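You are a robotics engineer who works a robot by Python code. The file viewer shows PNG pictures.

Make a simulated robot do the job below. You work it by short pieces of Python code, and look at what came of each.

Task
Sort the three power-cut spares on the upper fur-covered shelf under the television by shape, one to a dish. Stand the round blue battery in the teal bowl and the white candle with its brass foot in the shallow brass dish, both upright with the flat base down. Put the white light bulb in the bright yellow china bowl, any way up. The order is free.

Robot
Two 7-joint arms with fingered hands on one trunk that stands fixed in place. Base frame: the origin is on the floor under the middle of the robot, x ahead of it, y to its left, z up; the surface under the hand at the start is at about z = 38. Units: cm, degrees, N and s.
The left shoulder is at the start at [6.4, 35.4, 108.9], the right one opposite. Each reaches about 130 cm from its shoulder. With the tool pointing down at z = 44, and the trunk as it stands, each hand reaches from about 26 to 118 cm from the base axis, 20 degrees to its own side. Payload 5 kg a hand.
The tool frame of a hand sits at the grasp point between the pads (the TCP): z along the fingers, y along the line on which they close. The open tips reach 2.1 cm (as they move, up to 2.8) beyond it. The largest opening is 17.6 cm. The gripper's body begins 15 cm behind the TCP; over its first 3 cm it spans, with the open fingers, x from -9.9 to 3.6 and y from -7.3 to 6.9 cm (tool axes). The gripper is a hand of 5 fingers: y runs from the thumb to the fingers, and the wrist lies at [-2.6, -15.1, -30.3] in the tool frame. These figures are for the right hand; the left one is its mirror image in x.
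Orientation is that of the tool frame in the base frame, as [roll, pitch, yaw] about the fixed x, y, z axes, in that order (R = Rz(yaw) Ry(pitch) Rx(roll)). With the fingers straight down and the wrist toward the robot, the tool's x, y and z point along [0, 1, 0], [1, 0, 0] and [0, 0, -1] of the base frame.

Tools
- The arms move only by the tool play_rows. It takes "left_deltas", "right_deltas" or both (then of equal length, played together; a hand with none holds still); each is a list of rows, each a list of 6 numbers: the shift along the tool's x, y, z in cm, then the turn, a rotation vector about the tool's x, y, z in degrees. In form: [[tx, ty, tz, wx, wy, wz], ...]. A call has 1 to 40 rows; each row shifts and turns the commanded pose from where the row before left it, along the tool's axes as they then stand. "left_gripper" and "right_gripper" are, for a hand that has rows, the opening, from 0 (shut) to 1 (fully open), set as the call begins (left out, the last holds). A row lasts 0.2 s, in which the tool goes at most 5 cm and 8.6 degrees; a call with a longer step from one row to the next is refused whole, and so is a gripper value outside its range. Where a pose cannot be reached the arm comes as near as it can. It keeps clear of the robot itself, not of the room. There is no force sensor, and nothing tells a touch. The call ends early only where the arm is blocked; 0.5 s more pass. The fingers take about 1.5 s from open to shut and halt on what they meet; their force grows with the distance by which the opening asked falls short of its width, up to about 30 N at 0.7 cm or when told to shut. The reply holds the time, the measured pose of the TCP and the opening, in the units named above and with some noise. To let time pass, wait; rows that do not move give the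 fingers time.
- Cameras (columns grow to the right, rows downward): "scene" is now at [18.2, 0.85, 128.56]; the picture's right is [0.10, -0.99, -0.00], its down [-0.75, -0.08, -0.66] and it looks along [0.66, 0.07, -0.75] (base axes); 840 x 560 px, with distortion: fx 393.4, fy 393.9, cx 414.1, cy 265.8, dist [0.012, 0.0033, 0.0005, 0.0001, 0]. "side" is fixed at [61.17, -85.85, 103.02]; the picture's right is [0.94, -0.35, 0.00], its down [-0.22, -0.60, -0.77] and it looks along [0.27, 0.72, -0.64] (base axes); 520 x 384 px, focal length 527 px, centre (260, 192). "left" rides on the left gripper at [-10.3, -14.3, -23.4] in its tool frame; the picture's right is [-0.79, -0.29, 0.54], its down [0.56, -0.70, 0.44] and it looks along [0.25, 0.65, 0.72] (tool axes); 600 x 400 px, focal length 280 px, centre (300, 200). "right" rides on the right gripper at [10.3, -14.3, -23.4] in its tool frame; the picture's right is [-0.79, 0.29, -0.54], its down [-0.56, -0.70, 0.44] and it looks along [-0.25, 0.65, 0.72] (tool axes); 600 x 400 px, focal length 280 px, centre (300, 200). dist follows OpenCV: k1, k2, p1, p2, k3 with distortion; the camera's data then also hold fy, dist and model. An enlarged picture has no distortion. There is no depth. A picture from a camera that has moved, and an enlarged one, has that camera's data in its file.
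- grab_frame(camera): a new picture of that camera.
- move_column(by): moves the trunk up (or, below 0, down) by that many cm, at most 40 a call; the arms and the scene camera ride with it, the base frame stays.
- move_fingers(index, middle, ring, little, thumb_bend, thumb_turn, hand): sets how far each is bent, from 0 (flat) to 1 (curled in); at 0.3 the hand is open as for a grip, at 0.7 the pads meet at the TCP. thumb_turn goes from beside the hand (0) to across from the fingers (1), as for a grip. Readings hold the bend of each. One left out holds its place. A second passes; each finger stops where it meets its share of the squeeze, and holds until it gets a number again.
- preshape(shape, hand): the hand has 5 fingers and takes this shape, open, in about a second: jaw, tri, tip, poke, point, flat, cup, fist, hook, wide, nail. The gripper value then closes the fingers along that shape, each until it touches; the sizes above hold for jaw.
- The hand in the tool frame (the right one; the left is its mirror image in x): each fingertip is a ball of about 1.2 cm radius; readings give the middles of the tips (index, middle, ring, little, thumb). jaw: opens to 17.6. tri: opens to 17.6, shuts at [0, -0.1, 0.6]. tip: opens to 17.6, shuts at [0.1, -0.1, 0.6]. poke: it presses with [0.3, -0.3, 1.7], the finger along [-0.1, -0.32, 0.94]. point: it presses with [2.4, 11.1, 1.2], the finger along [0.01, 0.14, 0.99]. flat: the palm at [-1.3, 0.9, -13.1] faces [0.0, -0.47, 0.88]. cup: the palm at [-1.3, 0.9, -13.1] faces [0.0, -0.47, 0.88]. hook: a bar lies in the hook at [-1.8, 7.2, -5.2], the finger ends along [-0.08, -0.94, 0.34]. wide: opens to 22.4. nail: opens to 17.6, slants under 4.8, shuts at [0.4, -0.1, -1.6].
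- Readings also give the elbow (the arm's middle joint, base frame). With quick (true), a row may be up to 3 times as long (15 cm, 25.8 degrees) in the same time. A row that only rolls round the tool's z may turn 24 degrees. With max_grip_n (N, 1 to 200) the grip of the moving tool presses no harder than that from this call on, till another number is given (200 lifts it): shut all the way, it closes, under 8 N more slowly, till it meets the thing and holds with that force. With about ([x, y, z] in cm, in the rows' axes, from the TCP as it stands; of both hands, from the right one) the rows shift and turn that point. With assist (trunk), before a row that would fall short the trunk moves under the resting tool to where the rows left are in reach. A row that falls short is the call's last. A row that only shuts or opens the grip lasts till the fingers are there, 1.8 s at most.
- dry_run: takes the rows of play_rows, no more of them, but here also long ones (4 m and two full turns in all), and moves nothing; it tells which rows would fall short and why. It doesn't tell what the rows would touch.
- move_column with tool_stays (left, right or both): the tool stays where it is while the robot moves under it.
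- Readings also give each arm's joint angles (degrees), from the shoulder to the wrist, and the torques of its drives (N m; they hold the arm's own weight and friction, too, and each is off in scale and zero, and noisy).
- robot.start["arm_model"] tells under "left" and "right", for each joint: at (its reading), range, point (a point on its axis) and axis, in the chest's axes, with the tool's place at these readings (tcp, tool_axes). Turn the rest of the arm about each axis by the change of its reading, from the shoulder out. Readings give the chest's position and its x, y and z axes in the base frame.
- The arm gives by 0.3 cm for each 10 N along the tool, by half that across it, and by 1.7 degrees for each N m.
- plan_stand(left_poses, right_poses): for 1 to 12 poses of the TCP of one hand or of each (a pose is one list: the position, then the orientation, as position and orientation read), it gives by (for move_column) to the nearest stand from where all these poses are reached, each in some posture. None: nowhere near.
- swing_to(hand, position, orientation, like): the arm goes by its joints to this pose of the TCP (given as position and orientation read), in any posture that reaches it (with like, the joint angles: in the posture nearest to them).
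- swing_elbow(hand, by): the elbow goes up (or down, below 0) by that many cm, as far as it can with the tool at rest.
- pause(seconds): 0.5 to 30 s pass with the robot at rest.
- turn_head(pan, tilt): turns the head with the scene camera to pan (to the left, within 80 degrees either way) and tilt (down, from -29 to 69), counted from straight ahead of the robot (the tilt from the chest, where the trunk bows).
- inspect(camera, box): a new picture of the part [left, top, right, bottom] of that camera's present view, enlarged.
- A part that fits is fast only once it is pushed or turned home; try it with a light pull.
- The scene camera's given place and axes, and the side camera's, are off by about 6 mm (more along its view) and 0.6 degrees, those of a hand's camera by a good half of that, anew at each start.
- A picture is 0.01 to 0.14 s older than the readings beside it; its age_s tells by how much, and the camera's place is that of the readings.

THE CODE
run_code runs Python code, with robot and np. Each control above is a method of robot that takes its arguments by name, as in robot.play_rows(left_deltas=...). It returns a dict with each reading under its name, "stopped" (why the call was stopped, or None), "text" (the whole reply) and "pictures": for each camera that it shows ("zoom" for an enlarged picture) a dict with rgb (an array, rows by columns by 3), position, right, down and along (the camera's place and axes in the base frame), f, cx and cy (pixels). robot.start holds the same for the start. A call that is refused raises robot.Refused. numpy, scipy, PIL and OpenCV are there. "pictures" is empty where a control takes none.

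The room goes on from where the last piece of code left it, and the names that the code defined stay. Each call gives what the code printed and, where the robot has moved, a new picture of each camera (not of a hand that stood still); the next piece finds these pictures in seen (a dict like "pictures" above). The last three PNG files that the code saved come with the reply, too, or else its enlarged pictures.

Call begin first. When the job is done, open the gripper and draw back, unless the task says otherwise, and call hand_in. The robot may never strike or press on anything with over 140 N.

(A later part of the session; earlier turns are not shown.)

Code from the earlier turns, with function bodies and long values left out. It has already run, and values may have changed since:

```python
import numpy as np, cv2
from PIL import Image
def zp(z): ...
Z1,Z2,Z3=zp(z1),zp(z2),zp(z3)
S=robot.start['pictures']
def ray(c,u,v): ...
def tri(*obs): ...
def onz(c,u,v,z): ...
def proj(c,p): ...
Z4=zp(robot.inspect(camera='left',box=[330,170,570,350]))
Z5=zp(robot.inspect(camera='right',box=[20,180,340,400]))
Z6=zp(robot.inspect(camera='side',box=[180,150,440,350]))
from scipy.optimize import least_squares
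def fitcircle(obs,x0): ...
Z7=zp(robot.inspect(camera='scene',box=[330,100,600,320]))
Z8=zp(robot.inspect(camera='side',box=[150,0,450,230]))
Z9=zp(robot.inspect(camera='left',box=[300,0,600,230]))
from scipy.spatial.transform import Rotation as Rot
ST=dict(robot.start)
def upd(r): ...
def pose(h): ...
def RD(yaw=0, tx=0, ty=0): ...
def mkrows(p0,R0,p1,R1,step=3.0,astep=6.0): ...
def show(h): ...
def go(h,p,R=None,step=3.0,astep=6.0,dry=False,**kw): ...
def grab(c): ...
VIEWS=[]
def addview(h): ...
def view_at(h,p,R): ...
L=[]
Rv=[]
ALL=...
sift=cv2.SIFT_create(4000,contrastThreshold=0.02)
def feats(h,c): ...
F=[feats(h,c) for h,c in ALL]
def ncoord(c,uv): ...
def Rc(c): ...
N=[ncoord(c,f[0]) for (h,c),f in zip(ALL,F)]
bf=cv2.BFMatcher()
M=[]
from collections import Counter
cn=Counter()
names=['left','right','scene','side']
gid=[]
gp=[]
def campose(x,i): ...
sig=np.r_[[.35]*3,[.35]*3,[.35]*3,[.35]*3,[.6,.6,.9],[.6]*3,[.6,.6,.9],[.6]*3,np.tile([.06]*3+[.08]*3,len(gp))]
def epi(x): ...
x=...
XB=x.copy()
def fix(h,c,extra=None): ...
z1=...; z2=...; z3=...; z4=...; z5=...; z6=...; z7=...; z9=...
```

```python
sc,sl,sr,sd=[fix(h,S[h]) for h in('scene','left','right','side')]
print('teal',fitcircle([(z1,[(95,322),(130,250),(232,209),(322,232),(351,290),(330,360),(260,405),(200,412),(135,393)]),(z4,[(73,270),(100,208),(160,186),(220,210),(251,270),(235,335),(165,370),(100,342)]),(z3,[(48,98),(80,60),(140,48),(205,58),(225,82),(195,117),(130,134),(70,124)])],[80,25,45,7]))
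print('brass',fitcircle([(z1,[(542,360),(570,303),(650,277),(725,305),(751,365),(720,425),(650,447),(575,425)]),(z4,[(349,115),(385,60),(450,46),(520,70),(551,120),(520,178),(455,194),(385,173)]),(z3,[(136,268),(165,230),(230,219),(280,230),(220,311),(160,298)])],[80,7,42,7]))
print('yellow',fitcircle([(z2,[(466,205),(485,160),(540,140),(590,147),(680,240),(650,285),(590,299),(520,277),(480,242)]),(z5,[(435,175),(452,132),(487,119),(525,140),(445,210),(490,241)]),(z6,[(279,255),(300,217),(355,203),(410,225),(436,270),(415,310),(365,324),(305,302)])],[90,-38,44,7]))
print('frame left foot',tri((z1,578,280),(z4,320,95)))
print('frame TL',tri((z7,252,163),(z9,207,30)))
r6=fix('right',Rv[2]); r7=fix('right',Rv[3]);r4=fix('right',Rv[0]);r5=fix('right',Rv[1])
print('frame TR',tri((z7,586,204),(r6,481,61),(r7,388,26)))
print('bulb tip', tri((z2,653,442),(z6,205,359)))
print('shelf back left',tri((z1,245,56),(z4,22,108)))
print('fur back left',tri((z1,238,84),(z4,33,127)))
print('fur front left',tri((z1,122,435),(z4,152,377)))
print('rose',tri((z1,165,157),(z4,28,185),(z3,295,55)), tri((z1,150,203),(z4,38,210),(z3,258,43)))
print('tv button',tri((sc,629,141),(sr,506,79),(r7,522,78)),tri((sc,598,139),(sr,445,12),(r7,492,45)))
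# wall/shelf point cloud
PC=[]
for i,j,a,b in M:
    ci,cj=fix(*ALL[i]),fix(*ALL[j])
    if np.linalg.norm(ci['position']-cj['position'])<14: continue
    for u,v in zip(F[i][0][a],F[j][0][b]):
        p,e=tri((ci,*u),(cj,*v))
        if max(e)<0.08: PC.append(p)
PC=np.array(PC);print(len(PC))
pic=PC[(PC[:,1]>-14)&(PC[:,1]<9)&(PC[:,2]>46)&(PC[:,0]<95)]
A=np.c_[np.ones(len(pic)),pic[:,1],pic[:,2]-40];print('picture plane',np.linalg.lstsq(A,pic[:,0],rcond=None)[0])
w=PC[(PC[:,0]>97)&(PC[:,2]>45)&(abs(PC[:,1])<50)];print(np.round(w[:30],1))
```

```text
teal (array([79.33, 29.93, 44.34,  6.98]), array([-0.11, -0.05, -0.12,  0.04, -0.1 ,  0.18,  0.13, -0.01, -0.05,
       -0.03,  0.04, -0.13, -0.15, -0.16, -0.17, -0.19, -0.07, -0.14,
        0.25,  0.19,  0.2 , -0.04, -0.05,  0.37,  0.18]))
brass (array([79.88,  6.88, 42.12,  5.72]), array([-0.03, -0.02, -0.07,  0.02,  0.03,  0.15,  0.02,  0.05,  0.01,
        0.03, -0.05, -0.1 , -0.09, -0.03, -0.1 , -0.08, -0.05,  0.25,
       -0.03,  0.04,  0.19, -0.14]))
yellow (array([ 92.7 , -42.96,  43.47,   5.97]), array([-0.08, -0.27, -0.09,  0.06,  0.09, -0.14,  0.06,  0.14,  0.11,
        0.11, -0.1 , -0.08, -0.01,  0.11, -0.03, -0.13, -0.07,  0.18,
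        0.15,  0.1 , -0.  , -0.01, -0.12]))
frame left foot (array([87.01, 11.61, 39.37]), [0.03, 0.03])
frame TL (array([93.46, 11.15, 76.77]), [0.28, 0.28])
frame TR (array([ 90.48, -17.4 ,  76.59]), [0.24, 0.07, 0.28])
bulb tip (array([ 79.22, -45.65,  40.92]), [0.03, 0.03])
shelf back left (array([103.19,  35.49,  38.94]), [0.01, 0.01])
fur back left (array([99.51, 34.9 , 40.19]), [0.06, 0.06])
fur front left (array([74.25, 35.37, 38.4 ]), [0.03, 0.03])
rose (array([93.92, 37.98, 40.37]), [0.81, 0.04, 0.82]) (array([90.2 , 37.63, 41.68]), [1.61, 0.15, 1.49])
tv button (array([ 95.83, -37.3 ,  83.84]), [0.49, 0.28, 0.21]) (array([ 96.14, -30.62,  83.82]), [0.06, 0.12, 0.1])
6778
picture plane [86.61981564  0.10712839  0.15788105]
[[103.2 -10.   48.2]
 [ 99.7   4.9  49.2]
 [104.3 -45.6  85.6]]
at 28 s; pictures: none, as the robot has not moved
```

```python
def zoom(cam,box):
    r=robot.inspect(camera=cam,box=[int(b) for b in box]);upd(r);return fix(cam,r['pictures']['zoom'])
def overlay(c,lines=(),pts=(),name=None,scale=1):
    im=cv2.resize(c['rgb'],None,fx=scale,fy=scale,interpolation=cv2.INTER_CUBIC) if scale!=1 else c['rgb'].copy()
    im=np.ascontiguousarray(im)
    for l in lines:
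        q=np.array([(proj(c,p)+0.5)*scale-0.5 for p in l]);cv2.polylines(im,[(q*16).astype(np.int32)],False,(0,255,0),1,cv2.LINE_AA,4)
    for p in pts:
        q=(proj(c,p)+0.5)*scale-0.5;cv2.circle(im,tuple((q*16).astype(int)),40,(255,0,0),-1,cv2.LINE_AA,4)
    if name: Image.fromarray(im).save(name)
    return im
def circ(c,r): return [np.array(c,float)+r*np.array([np.cos(a),np.sin(a),0]) for a in np.linspace(0,2*np.pi,37)]
go('right',[70,-34,56],RD(0),right_gripper=0.3);upd(robot.pause(seconds=0.7))
c=zoom('side',[20,70,320,300])
p,R=pose('right')
T=lambda q:p+R.apply(q)
lines=[[T([-1.5,y,z]) for z in(2,-16)] for y in (0,4,6,8,-4,-6)]+[[T([-1.5,y,z]) for y in(-6,8)] for z in (0,-4,-8,-12)]
overlay(c,lines,[T(q) for q in ST['right_fingertips']],'a.png',2)
print(ST['right_fingertips'],ST['right_grip_width'])
```

```text
right [69.94, -34.17, 56.02] [-179.4, 0.9, 89.6] w 5.25 q [23.6, 31.9, -21.9, 122.8, 16.6, -87.9, 33.3] elbow [19.6, -60.5, 67.78]
[[1.47, 3.88, 0.7], [-1.61, 3.91, 0.71], [-4.38, -1.18, -9.68], [-6.36, -1.46, -10.78], [0.02, -3.99, 0.52]] 5.3
at 30 s; pictures: scene, right, side, a.png
```

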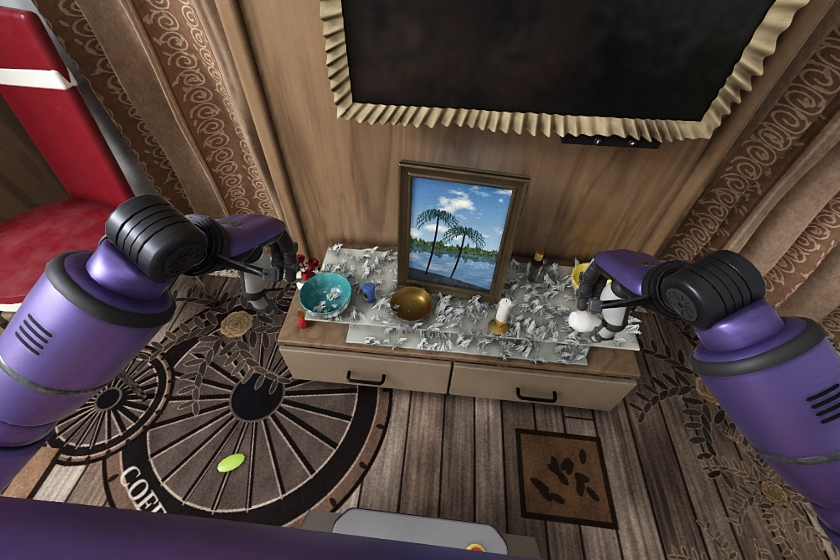

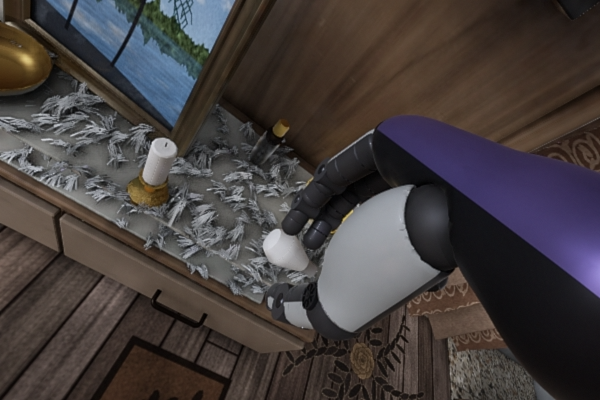

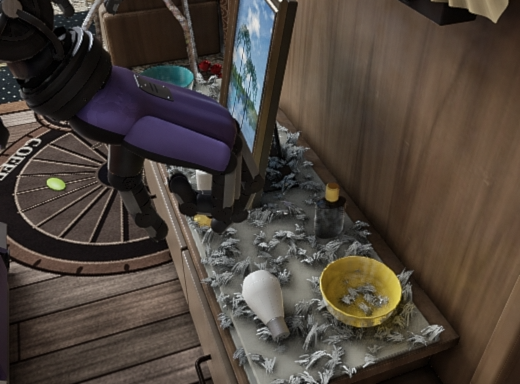

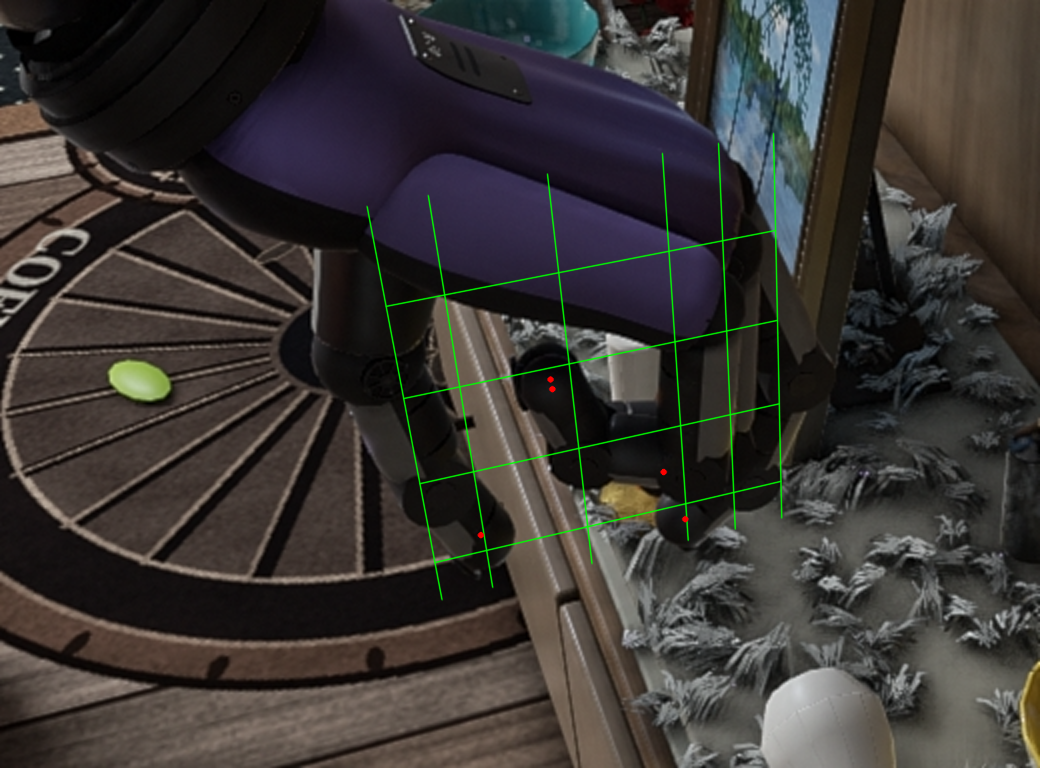

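```python
go('right',[52,-52,50],RD(0))
go('left',[66,22,54],RD(0),left_gripper=0.19);upd(robot.pause(seconds=0.7))
print(ST['left_fingertips'],ST['left_grip_width'])
p,R=pose('left');print(proj(sd,p))
u,v=proj(sd,p+[0,0,4])
c=zoom('side',[u-70,max(0,v-50),u+70,max(0,v-50)+104])
T=lambda q:p+R.apply(q)
lines=[[T([-1.5,y,z]) for z in(2,-16)] for y in (0,4,6,8,-4,-6)]+[[T([-1.5,y,z]) for y in(-6,8)] for z in (0,-4,-8,-12)]
overlay(c,lines,[T(q) for q in ST['left_fingertips']],'a.png',2)
```

```text
right [52.06, -52.04, 49.98] [179.7, -0.6, 90.2] w 5.29 q [-20.2, 49.8, 7.3, 132.6, 27.7, -60.2, 31.5] elbow [-6.49, -73.9, 79.2]
left [65.77, 21.98, 54.1] [-179.7, -0.6, 89.9] w 3.3 q [24.0, 24.2, -33.5, 125.2, 5.0, -92.4, 40.0] elbow [20.63, 53.99, 64.77]
[[-1.54, 2.83, 0.62], [1.47, 2.93, 0.72], [4.4, -1.22, -9.68], [6.45, -1.38, -10.87], [0.01, -2.99, 0.65]] 3.3
[104.37957395  63.07660356]
at 34 s; pictures: scene, right, left, side, a.png
```

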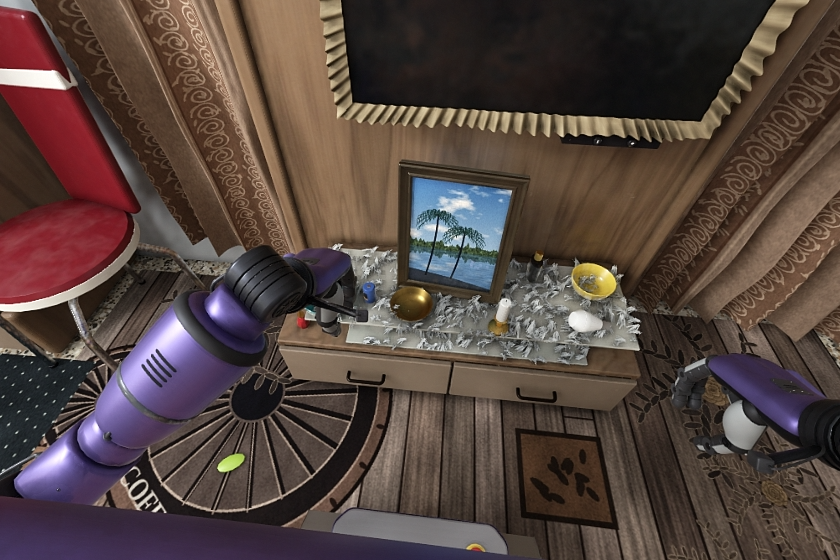

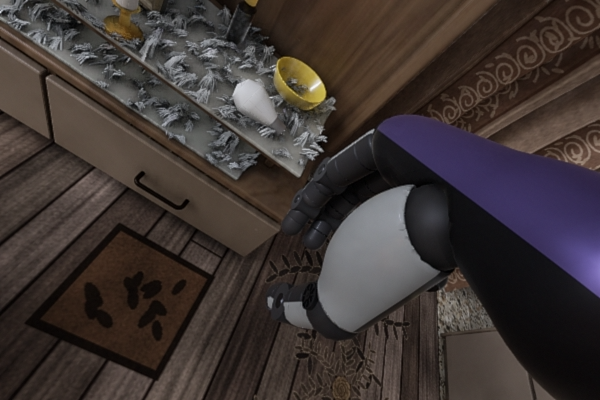

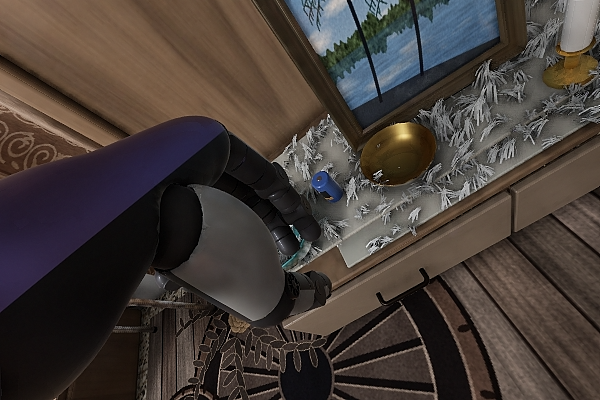

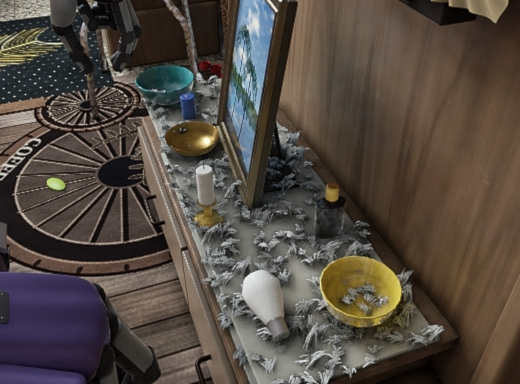

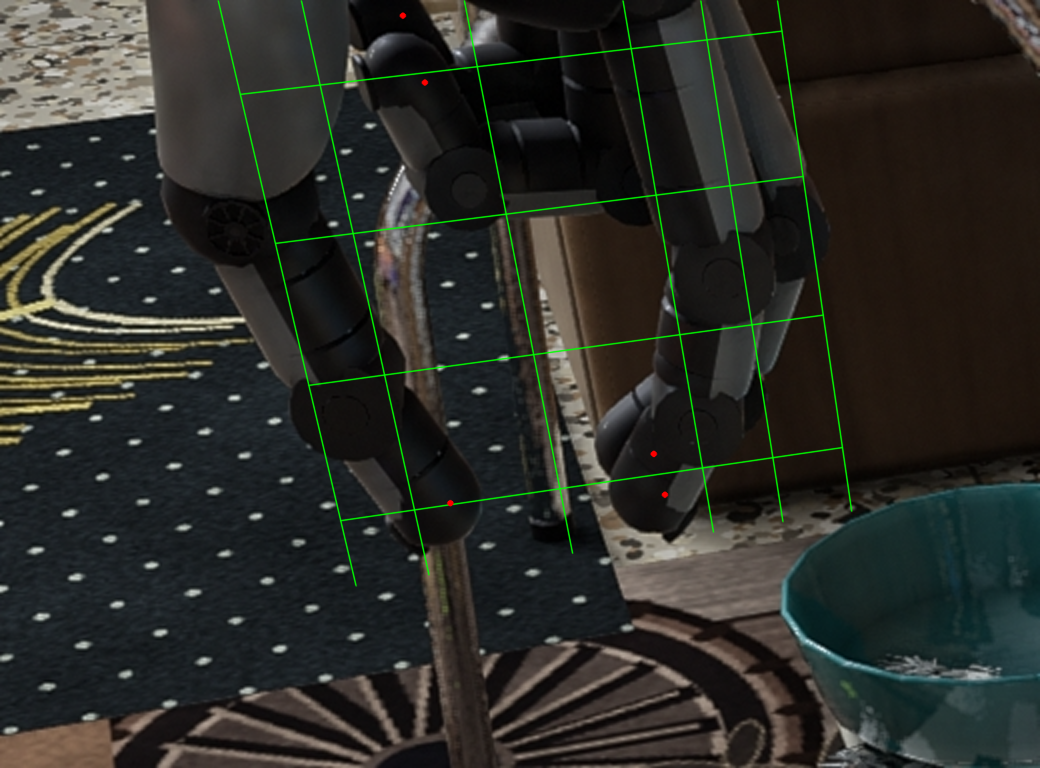

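```python
def zoomat(cam,P,half=45,c0=None):
    c0=c0 or fix(cam,grab(cam));u,v=proj(c0,P);H,W=c0['rgb'].shape[:2]
    hw=half*W/H
    u=np.clip(u,hw,W-hw);v=np.clip(v,half,H-half)
    return zoom(cam,[u-hw,v-half,u+hw,v+half])
go('left',[74,38,53],RD(0),left_gripper=0.4);upd(robot.pause(seconds=0.6))
ta=zoomat('left',[79.3,29.9,42],65)
ba=zoomat('left',[82.2,18.7,42],34)
go('left',[72,20,53],RD(15));upd(robot.pause(seconds=0.6))
da=zoomat('left',[79.9,6.9,41],55)
bb=zoomat('left',[82.2,18.7,42],34)
Image.fromarray(np.vstack([np.hstack([ta['rgb'],ba['rgb']]),np.hstack([da['rgb'],bb['rgb']])])).save('a.png')
```

```text
left [74.0, 38.01, 53.01] [-180.0, 0.4, 89.9] w 6.85 q [24.1, 34.9, -20.7, 115.7, 21.0, -79.1, 31.2] elbow [19.67, 63.04, 69.28]
left [72.1, 20.0, 53.0] [179.6, -0.4, 105.3] w 6.85 q [29.1, 15.6, -35.5, 115.1, -5.9, -97.3, 49.8] elbow [25.02, 46.87, 63.66]
at 39 s; pictures: scene, left, side, a.png
```

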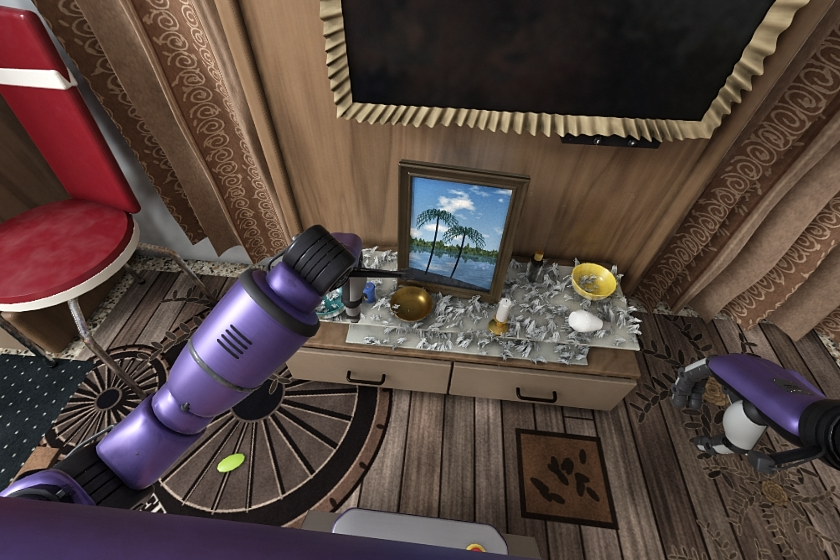

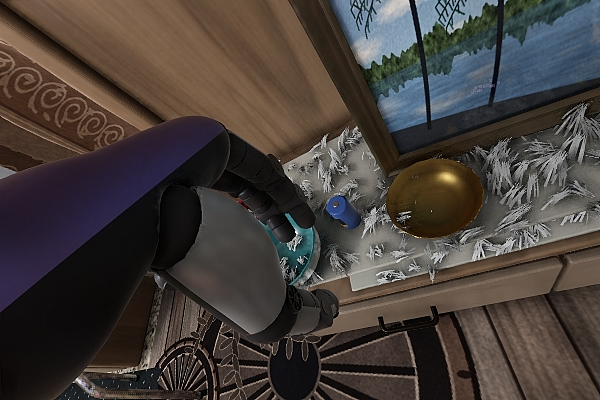

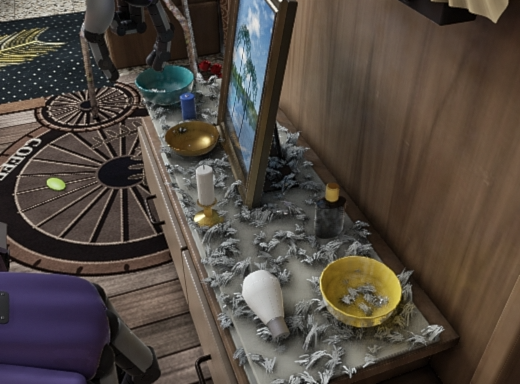

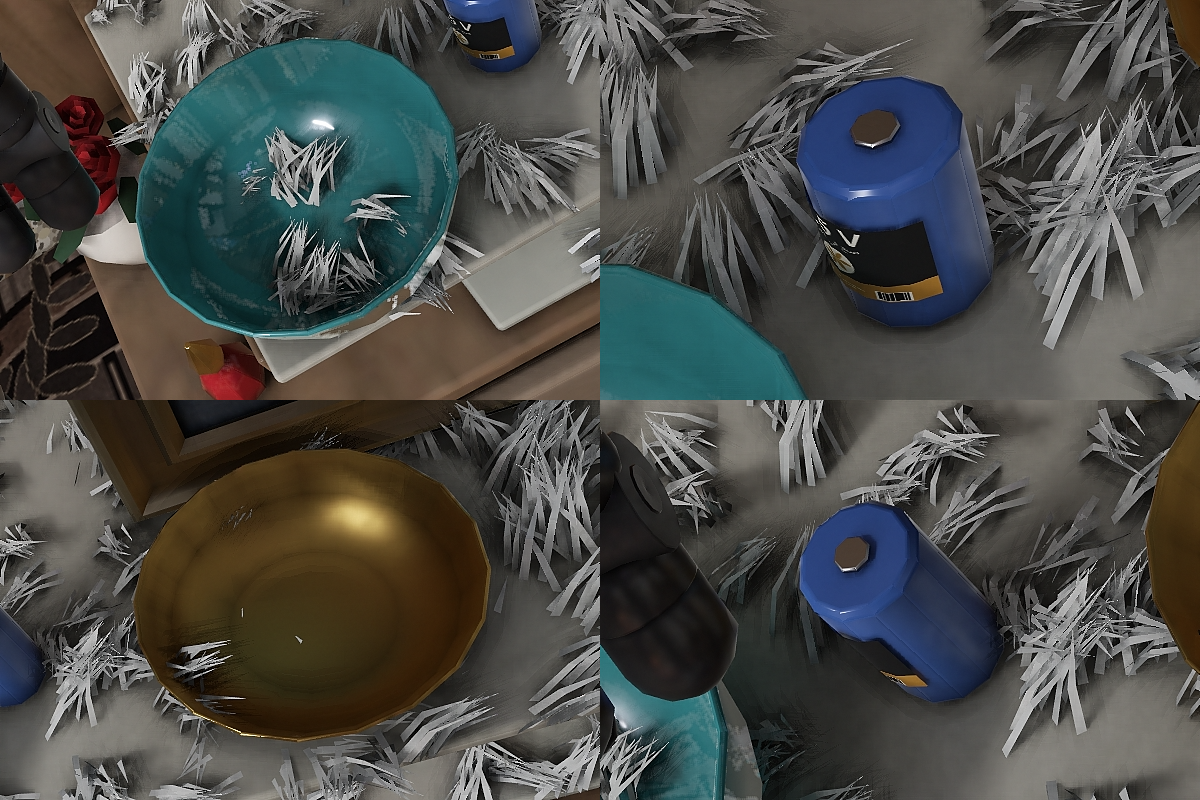

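```python
print(tri((ba,275,127),(bb,252,153),(z3,206,141),(z1,437,274)))
B=np.array([82.18,18.67])
ims=[overlay(ta,[circ([79.33,29.93,44.34],7),circ([79.33,29.93,39.3],3)],[[79.33,29.93,39.3]]),
overlay(ba,[circ([*B,44.7],1.65),circ([*B,38.6],1.65)],[[*B,45]]),
overlay(da,[circ([79.88,6.88,42.12],5.72),circ([79.88,6.88,39.3],2.8)],[[79.88,6.88,39.3]]),
overlay(bb,[circ([*B,44.7],1.65),circ([*B,38.6],1.65)],[[*B,45]])]
Image.fromarray(np.vstack([np.hstack(ims[:2]),np.hstack(ims[2:])])).save('a.png')
```

```text
(array([82.23, 18.68, 44.99]), [0.06, 0.04, 0.05, 0.03])
at 39 s; pictures: a.png
```

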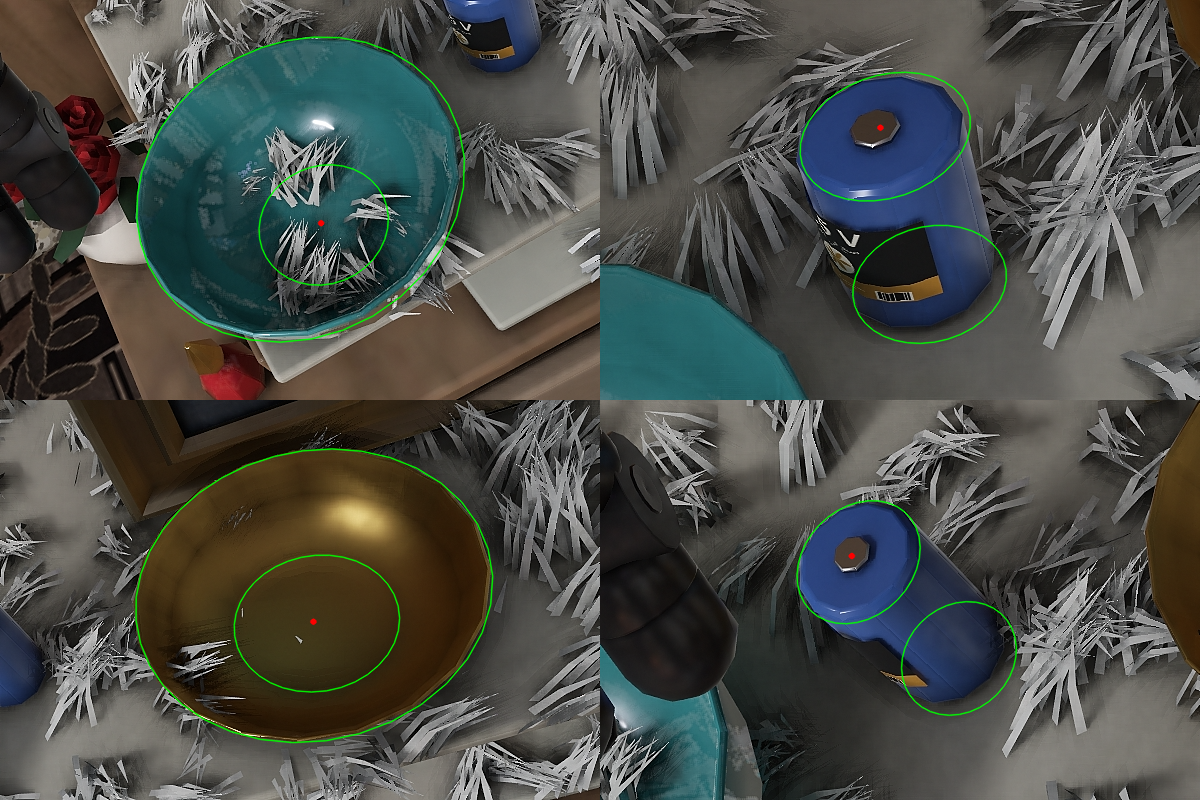

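```python
go('left',[82.1,18.7,52],RD(0),left_gripper=0.34);upd(robot.pause(seconds=0.5))
go('left',[82.1,18.7,47.5],RD(0),step=1.5);upd(robot.pause(seconds=0.5))
def look(h,P,hs=30,hh=60,lines=(),name='a.png'):
    p,R=pose(h);tips=[p+R.apply(q) for q in ST[h+'_fingertips']];tips=[tips[0],tips[1],tips[4]]
    a=zoomat(h,P,hh);b=zoomat('side',P,hs,sd)
    ia=overlay(a,lines,tips);ib=overlay(b,lines,tips)
    ib=cv2.resize(ib,(int(ib.shape[1]*400/ib.shape[0]),400))
    Image.fromarray(np.hstack([ia,ib])).save(name);print('tips',np.round(tips,2).tolist());return a,b
_=look('left',[82.2,18.7,45],lines=[circ([82.22,18.68,44.7],1.58)])
```

```text
left [82.1, 18.69, 52.29] [-179.2, -0.4, 89.9] w 5.8 q [38.1, 16.5, -34.5, 101.3, 7.9, -84.6, 36.0] elbow [31.69, 47.69, 67.25]
left [82.08, 18.65, 47.41] [-179.7, -0.1, 89.8] w 5.8 q [35.5, 16.5, -35.1, 98.3, 6.2, -78.7, 36.3] elbow [29.84, 47.67, 66.25]
tips [[86.23, 17.15, 46.67], [86.44, 20.07, 46.64], [77.8, 18.73, 46.79]]
at 43 s; pictures: scene, left, side, a.png
```

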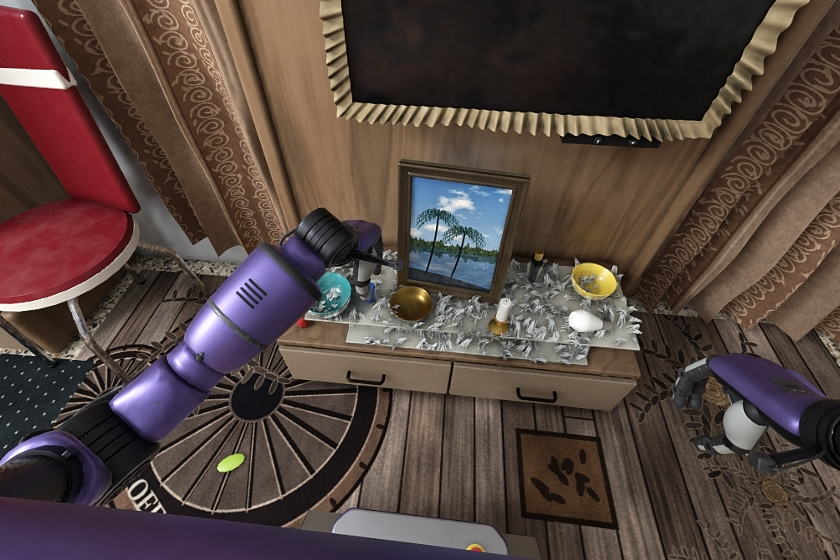

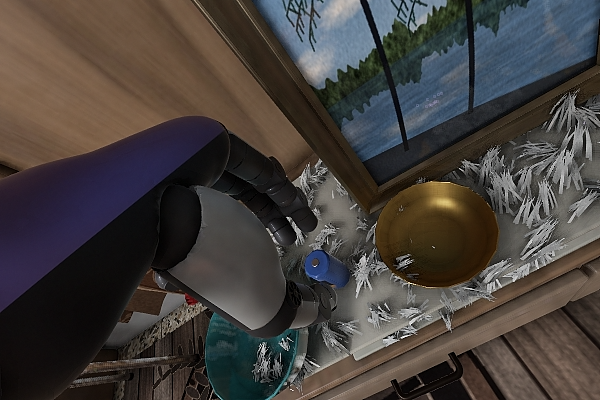

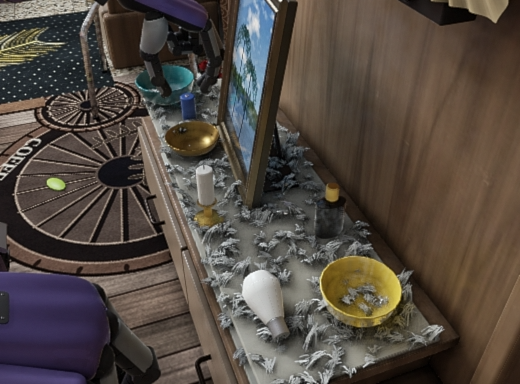

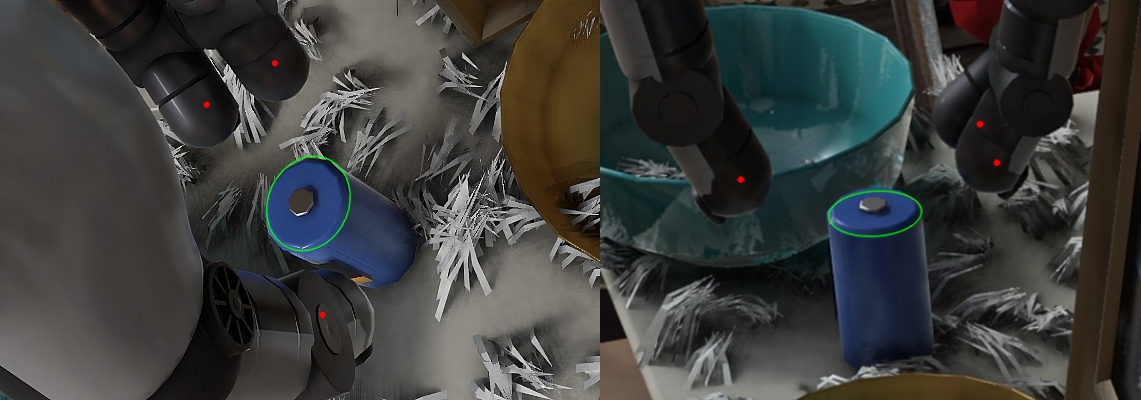

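```python
go('left',[82.15,18.7,43.9],RD(0),step=1.0);upd(robot.pause(seconds=0.5));show('left')
def grip(h,g,n=None,rows=1):
    kw={h+'_deltas':[[0]*6]*rows,h+'_gripper':g}
    if n: kw['max_grip_n']=n
    r=upd(robot.play_rows(**kw));print(h,'w',ST[h+'_grip_width'],ST[h+'_fingertips'],ST[h+'_bend']);return r
grip('left',0.25,5,3)
r=grip('left',0.0,5,1);upd(robot.pause(seconds=1.0));print(r['text'][:300]);show('left');print(ST['left_fingertips'])
_=look('left',[82.2,18.7,44],lines=[circ([82.22,18.68,44.7],1.58)])
```

```text
left [82.25, 18.74, 43.9] [179.9, 0.2, 89.9] w 5.8 q [34.0, 16.1, -35.2, 95.4, 4.8, -74.5, 37.0] elbow [28.82, 47.27, 65.34]
left [82.25, 18.74, 43.91] [179.9, 0.2, 89.9] w 5.8 q [34.0, 16.1, -35.2, 95.4, 4.8, -74.5, 37.0] elbow [28.82, 47.27, 65.34]
left w 4.47 [[-1.43, 3.34, 0.7], [1.42, 3.5, 0.58], [4.38, -1.28, -9.76], [6.38, -1.33, -10.91], [0.01, -3.55, 0.48]] [0.6, 0.6, 0.95, 0.96, 0.6, 1.0]
left w 2.52 [[-1.63, 2.16, 0.71], [1.46, 2.43, 0.59], [4.41, -1.22, -9.8], [6.38, -1.33, -10.91], [0.0, -2.75, 0.46]] [0.65, 0.65, 0.96, 0.97, 0.64, 1.0]
time_s: 47.7
left_position: [82.25, 18.74, 43.9]
left_orientation: [179.9, 0.2, 89.9]
left_grip_width: 2.52
left_shape: tri
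left_bend: [0.65, 0.65, 0.96, 0.97, 0.64, 1.0]
left_fingertips: [[-1.63, 2.16, 0.71], [1.46, 2.43, 0.59], [4.41, -1.22, -9.8], [6.38, -1.33, -10.91], [0.0, -2.75, 0.46]]
left_j
left [82.25, 18.74, 43.9] [179.9, 0.2, 89.9] w 2.57 q [34.0, 16.1, -35.2, 95.4, 4.8, -74.5, 37.0] elbow [28.82, 47.27, 65.34]
[[-1.63, 2.16, 0.71], [1.46, 2.43, 0.59], [4.35, -1.04, -10.85], [6.41, -1.22, -11.65], [0.0, -2.75, 0.46]]
tips [[84.41, 17.1, 43.2], [84.68, 20.19, 43.31], [79.5, 18.74, 43.44]]
at 49 s; pictures: scene, left, side, a.png
```

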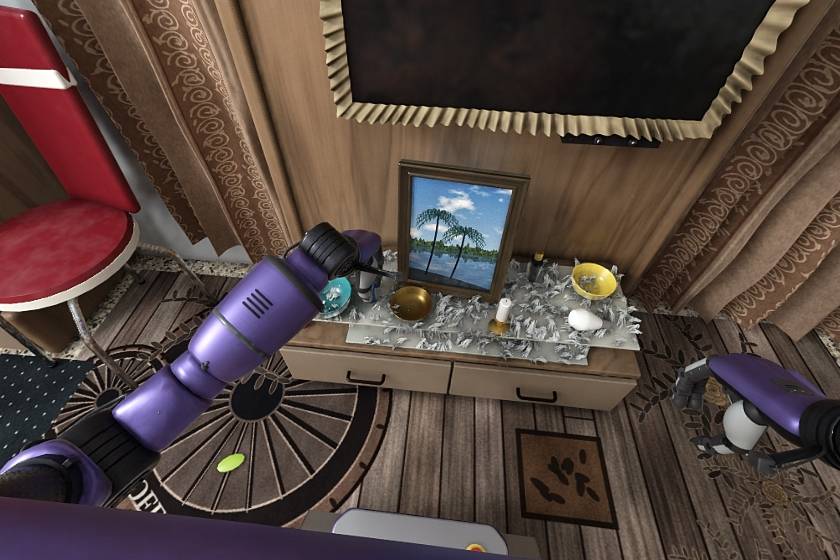

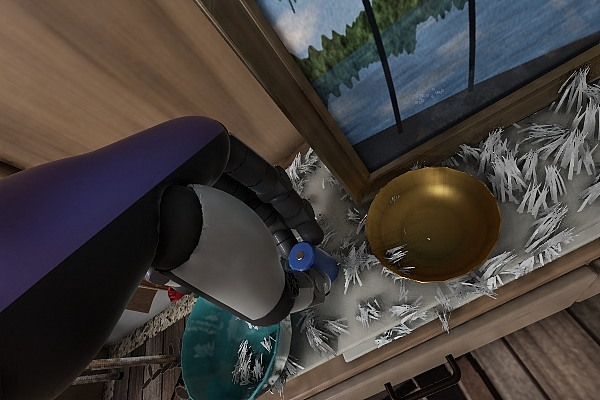

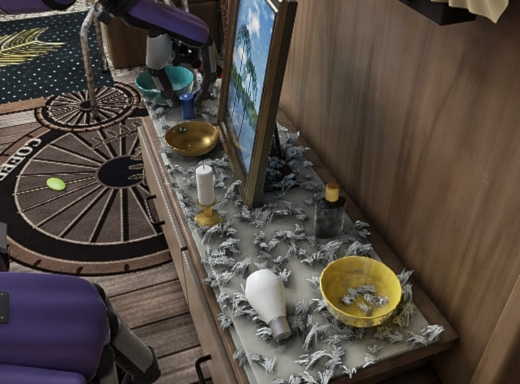

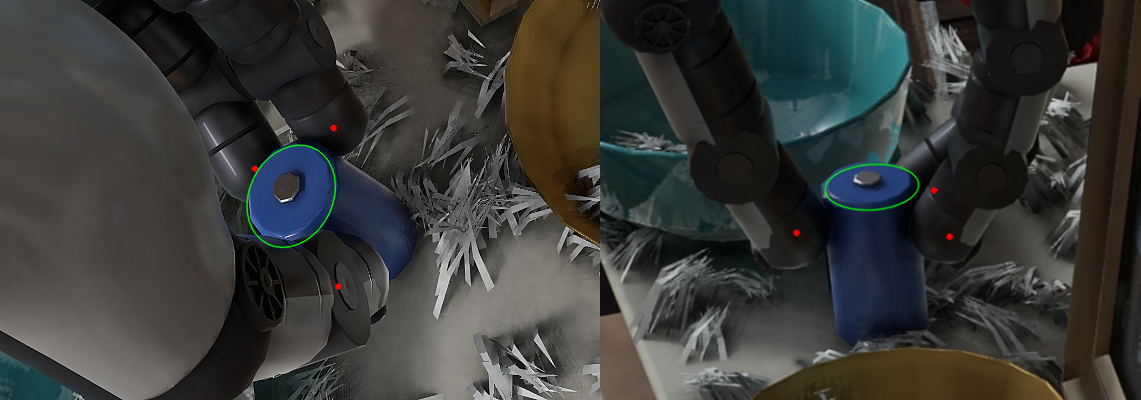

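```python
grip('left',0.0,8,3)
BOXL=[265,215,370,300]
ref=zoom('left',BOXL)
go('left',[82.25,18.74,45.5],RD(0),step=0.5)
go('left',[82.25,18.74,52],RD(0),step=1.3);upd(robot.pause(seconds=0.5))
cur=zoom('left',BOXL)
Image.fromarray(np.hstack([ref['rgb'],cur['rgb']])).save('b.png')
dz=ST['left_position'][2]-43.9
_=look('left',[82.2,18.7,43+dz],lines=[circ([82.2,18.68,44.7+dz],1.58),circ([82.2,18.68,39.2+dz],1.58)])
```

```text
left w 2.65 [[-1.63, 2.16, 0.71], [1.46, 2.43, 0.59], [4.42, -0.93, -11.38], [6.47, -1.0, -12.17], [0.0, -2.67, 0.53]] [0.65, 0.65, 1.0, 1.0, 0.63, 1.0]
left [82.23, 18.65, 45.47] [179.8, -0.3, 90.2] w 2.41 q [34.5, 16.1, -35.2, 96.8, 4.7, -76.6, 36.8] elbow [28.99, 47.45, 65.58]
left [82.25, 18.74, 52.06] [-180.0, 0.0, 90.2] w 2.42 q [37.4, 16.4, -34.0, 101.5, 7.2, -83.7, 36.0] elbow [31.39, 47.83, 67.12]
tips [[84.55, 17.27, 51.4], [84.69, 20.29, 51.54], [79.6, 18.76, 51.63]]
at 53 s; pictures: scene, left, side, b.png, a.png
```

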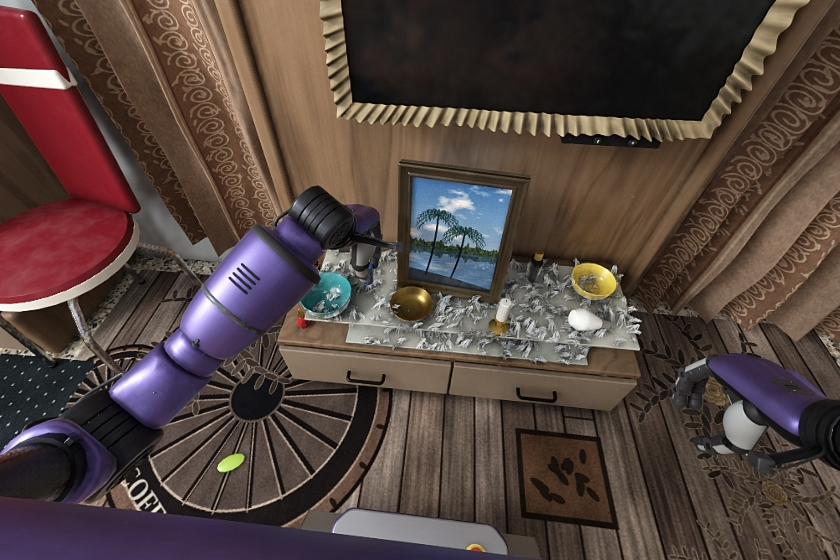

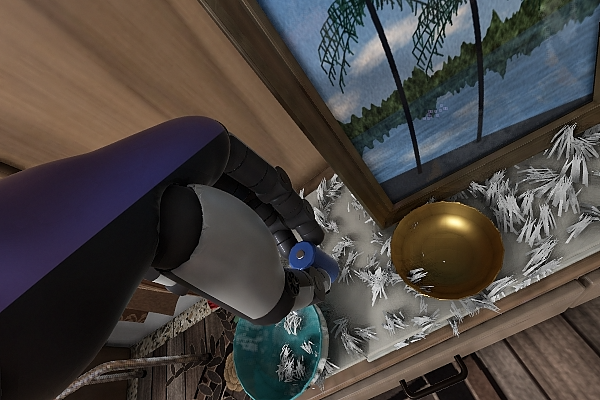

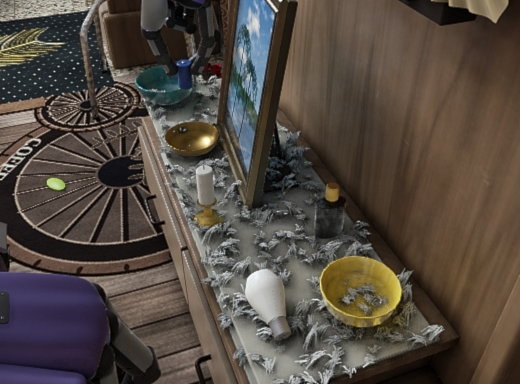

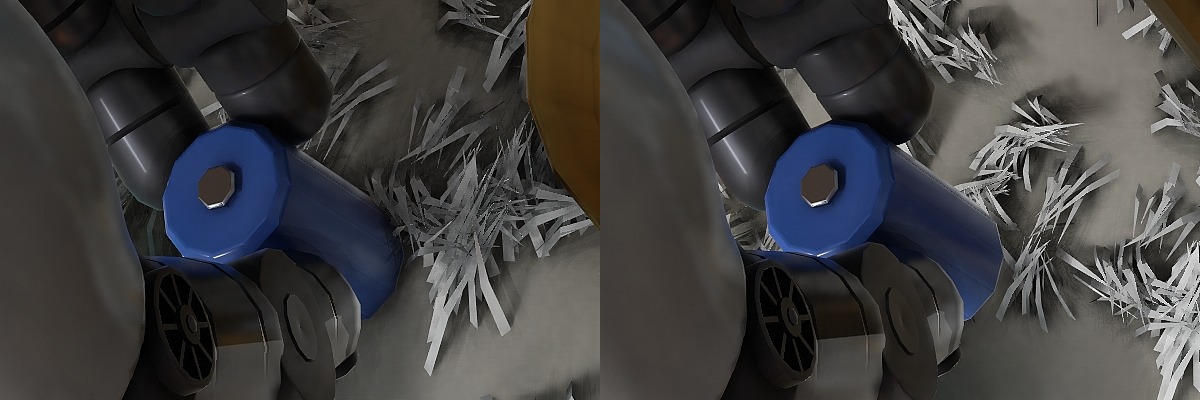

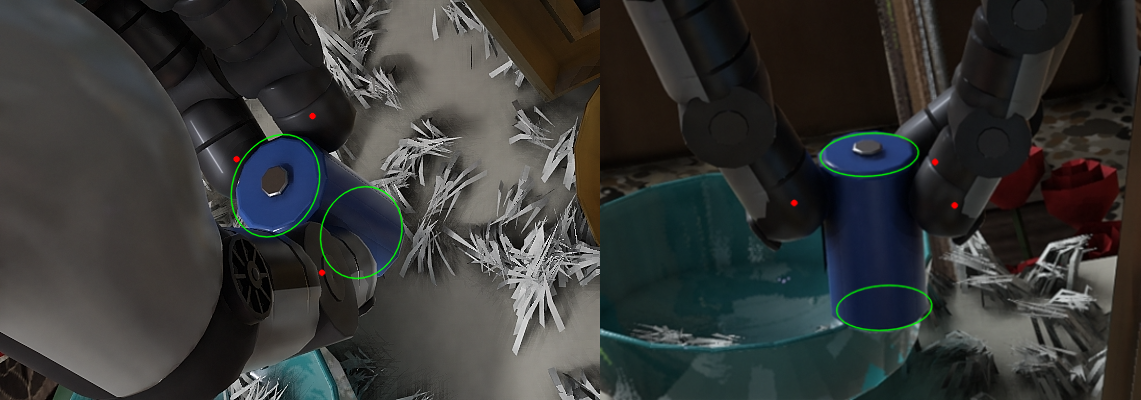

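```python
go('left',[79.3,29.95,52],RD(0),step=2);upd(robot.pause(seconds=0.5))
go('left',[79.3,29.95,45.7],RD(0),step=1.0);upd(robot.pause(seconds=0.5))
ref=zoom('left',BOXL)
def track(ref,cur,box):
    a=cv2.cvtColor(ref['rgb'],cv2.COLOR_RGB2GRAY).astype(np.float32);b=cv2.cvtColor(cur['rgb'],cv2.COLOR_RGB2GRAY).astype(np.float32)
    l,t,r,bt=box;m=cv2.matchTemplate(b,a[t:bt,l:r],cv2.TM_CCOEFF_NORMED);_,mx,_,(u,v)=cv2.minMaxLoc(m)
    return u-l,v-t,round(mx,2)
p=np.array(ST['left_position']);dz=p[2]-43.9
_=look('left',[79.3,29.9,43],hs=36,hh=85,lines=[circ([79.33,29.93,44.34],6.95),circ([79.33,29.93,44.7+dz],1.58)])
print(ST['left_joint torques'])
```

```text
left [79.42, 29.9, 51.95] [179.9, 0.8, 90.0] w 2.47 q [31.3, 26.5, -27.3, 108.0, 15.0, -80.1, 32.7] elbow [25.89, 56.2, 67.67]
left [79.13, 30.05, 45.6] [-179.9, -0.2, 89.9] w 2.47 q [28.7, 25.6, -28.6, 103.4, 12.0, -74.1, 32.6] elbow [24.22, 55.49, 66.46]
tips [[81.42, 28.47, 44.97], [81.67, 31.59, 45.13], [76.52, 30.2, 45.17]]
[46.05, 6.09, 23.93, 21.42, -3.16, 5.5, -0.04]
at 57 s; pictures: scene, left, side, a.png
```

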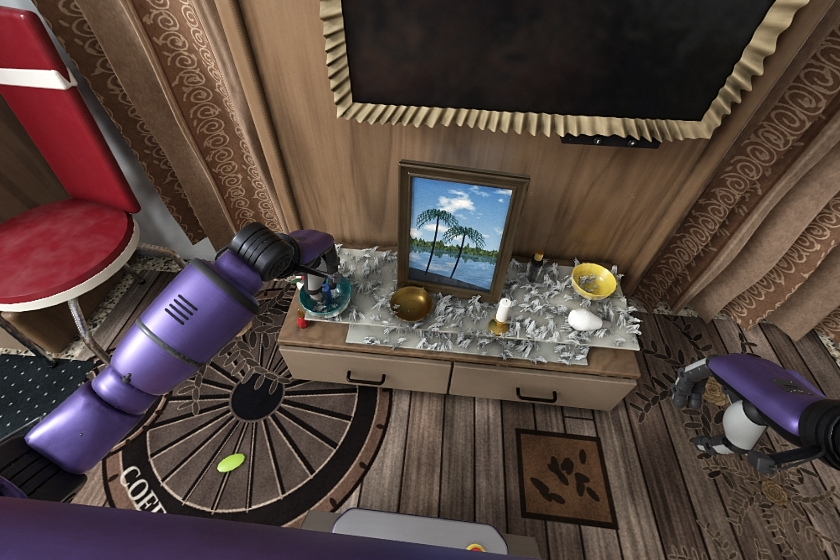

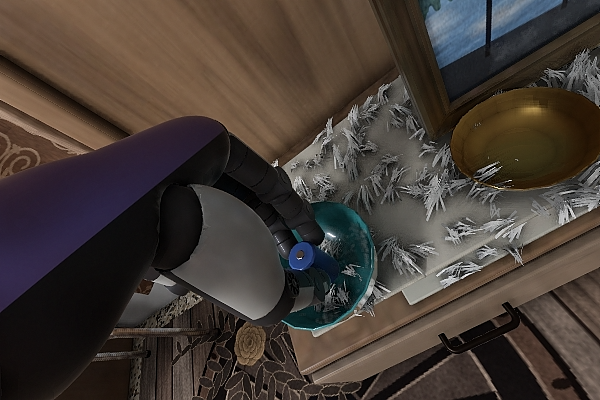

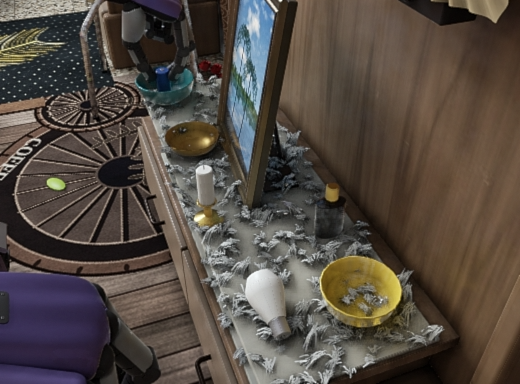

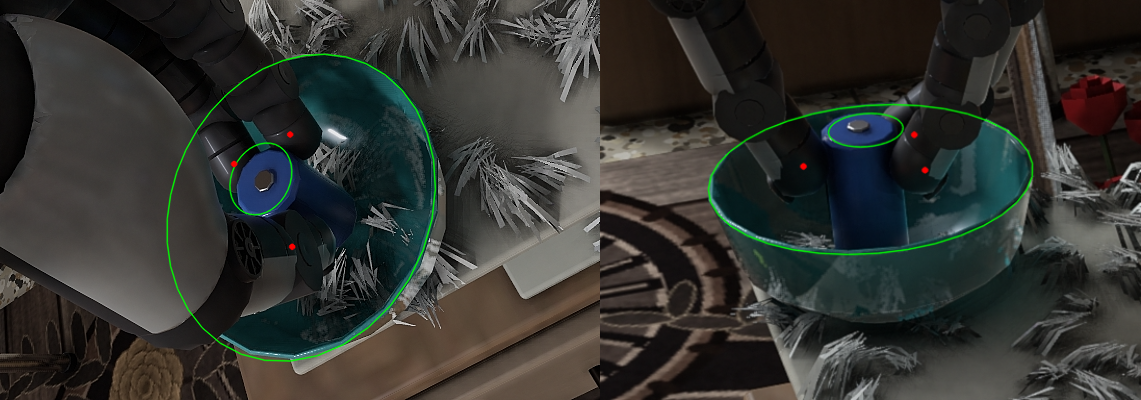

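```python
def nudge(h,d,**kw):
    p,R=pose(h);r=upd(robot.play_rows(**{h+'_deltas':[[float(a) for a in R.inv().apply(d)]+[0,0,0]]},**kw));return r
nudge('left',[0.15,-0.05,0])
for i in range(9):
    nudge('left',[0,0,-0.2])
    cur=zoom('left',BOXL);t=track(ref,cur,(180,150,260,225))
    print(ST['left_position'],ST['left_orientation'],t,ST['left_joint torques'])
    if np.hypot(t[0],t[1])>=3.5: break
Image.fromarray(np.hstack([ref['rgb'],cur['rgb']])).save('b.png')
```

```text
[79.3, 30.08, 45.32] [-179.9, -0.2, 89.9] (0, 0, 1.0) [45.28, 6.97, 23.89, 21.42, -2.97, 5.66, 0.06]
[79.3, 30.08, 45.34] [-179.9, -0.2, 89.9] (0, 0, 1.0) [46.82, 6.97, 24.26, 20.66, -2.91, 5.49, -0.06]
[79.27, 29.94, 45.12] [-179.9, -0.2, 89.9] (0, 0, 1.0) [45.65, 6.64, 24.39, 21.26, -3.05, 5.55, -0.08]
[79.28, 29.92, 44.91] [-179.9, -0.2, 89.9] (0, 0, 1.0) [45.93, 6.9, 24.54, 21.55, -2.87, 5.47, 0.01]
[79.31, 29.94, 44.61] [-179.9, -0.2, 89.9] (0, 0, 1.0) [45.27, 6.18, 23.96, 21.09, -3.09, 5.5, 0.02]
[79.34, 30.07, 44.46] [-180.0, -0.2, 89.9] (0, 0, 1.0) [45.82, 6.24, 23.9, 20.32, -3.02, 5.43, -0.04]
[79.33, 30.09, 44.33] [-180.0, -0.2, 89.9] (0, 0, 0.9) [45.15, 5.8, 22.76, 19.07, -2.87, 5.28, 0.06]
[79.4, 29.98, 44.32] [-180.0, -0.2, 90.0] (-1, 2, 0.93) [42.84, 7.07, 22.78, 20.02, -2.75, 4.95, 0.0]
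[79.39, 30.0, 44.18] [179.9, -0.2, 89.8] (-3, 2, 0.97) [41.09, 7.02, 21.08, 18.07, -2.72, 4.43, -0.12]
at 63 s; pictures: scene, left, side, b.png
```

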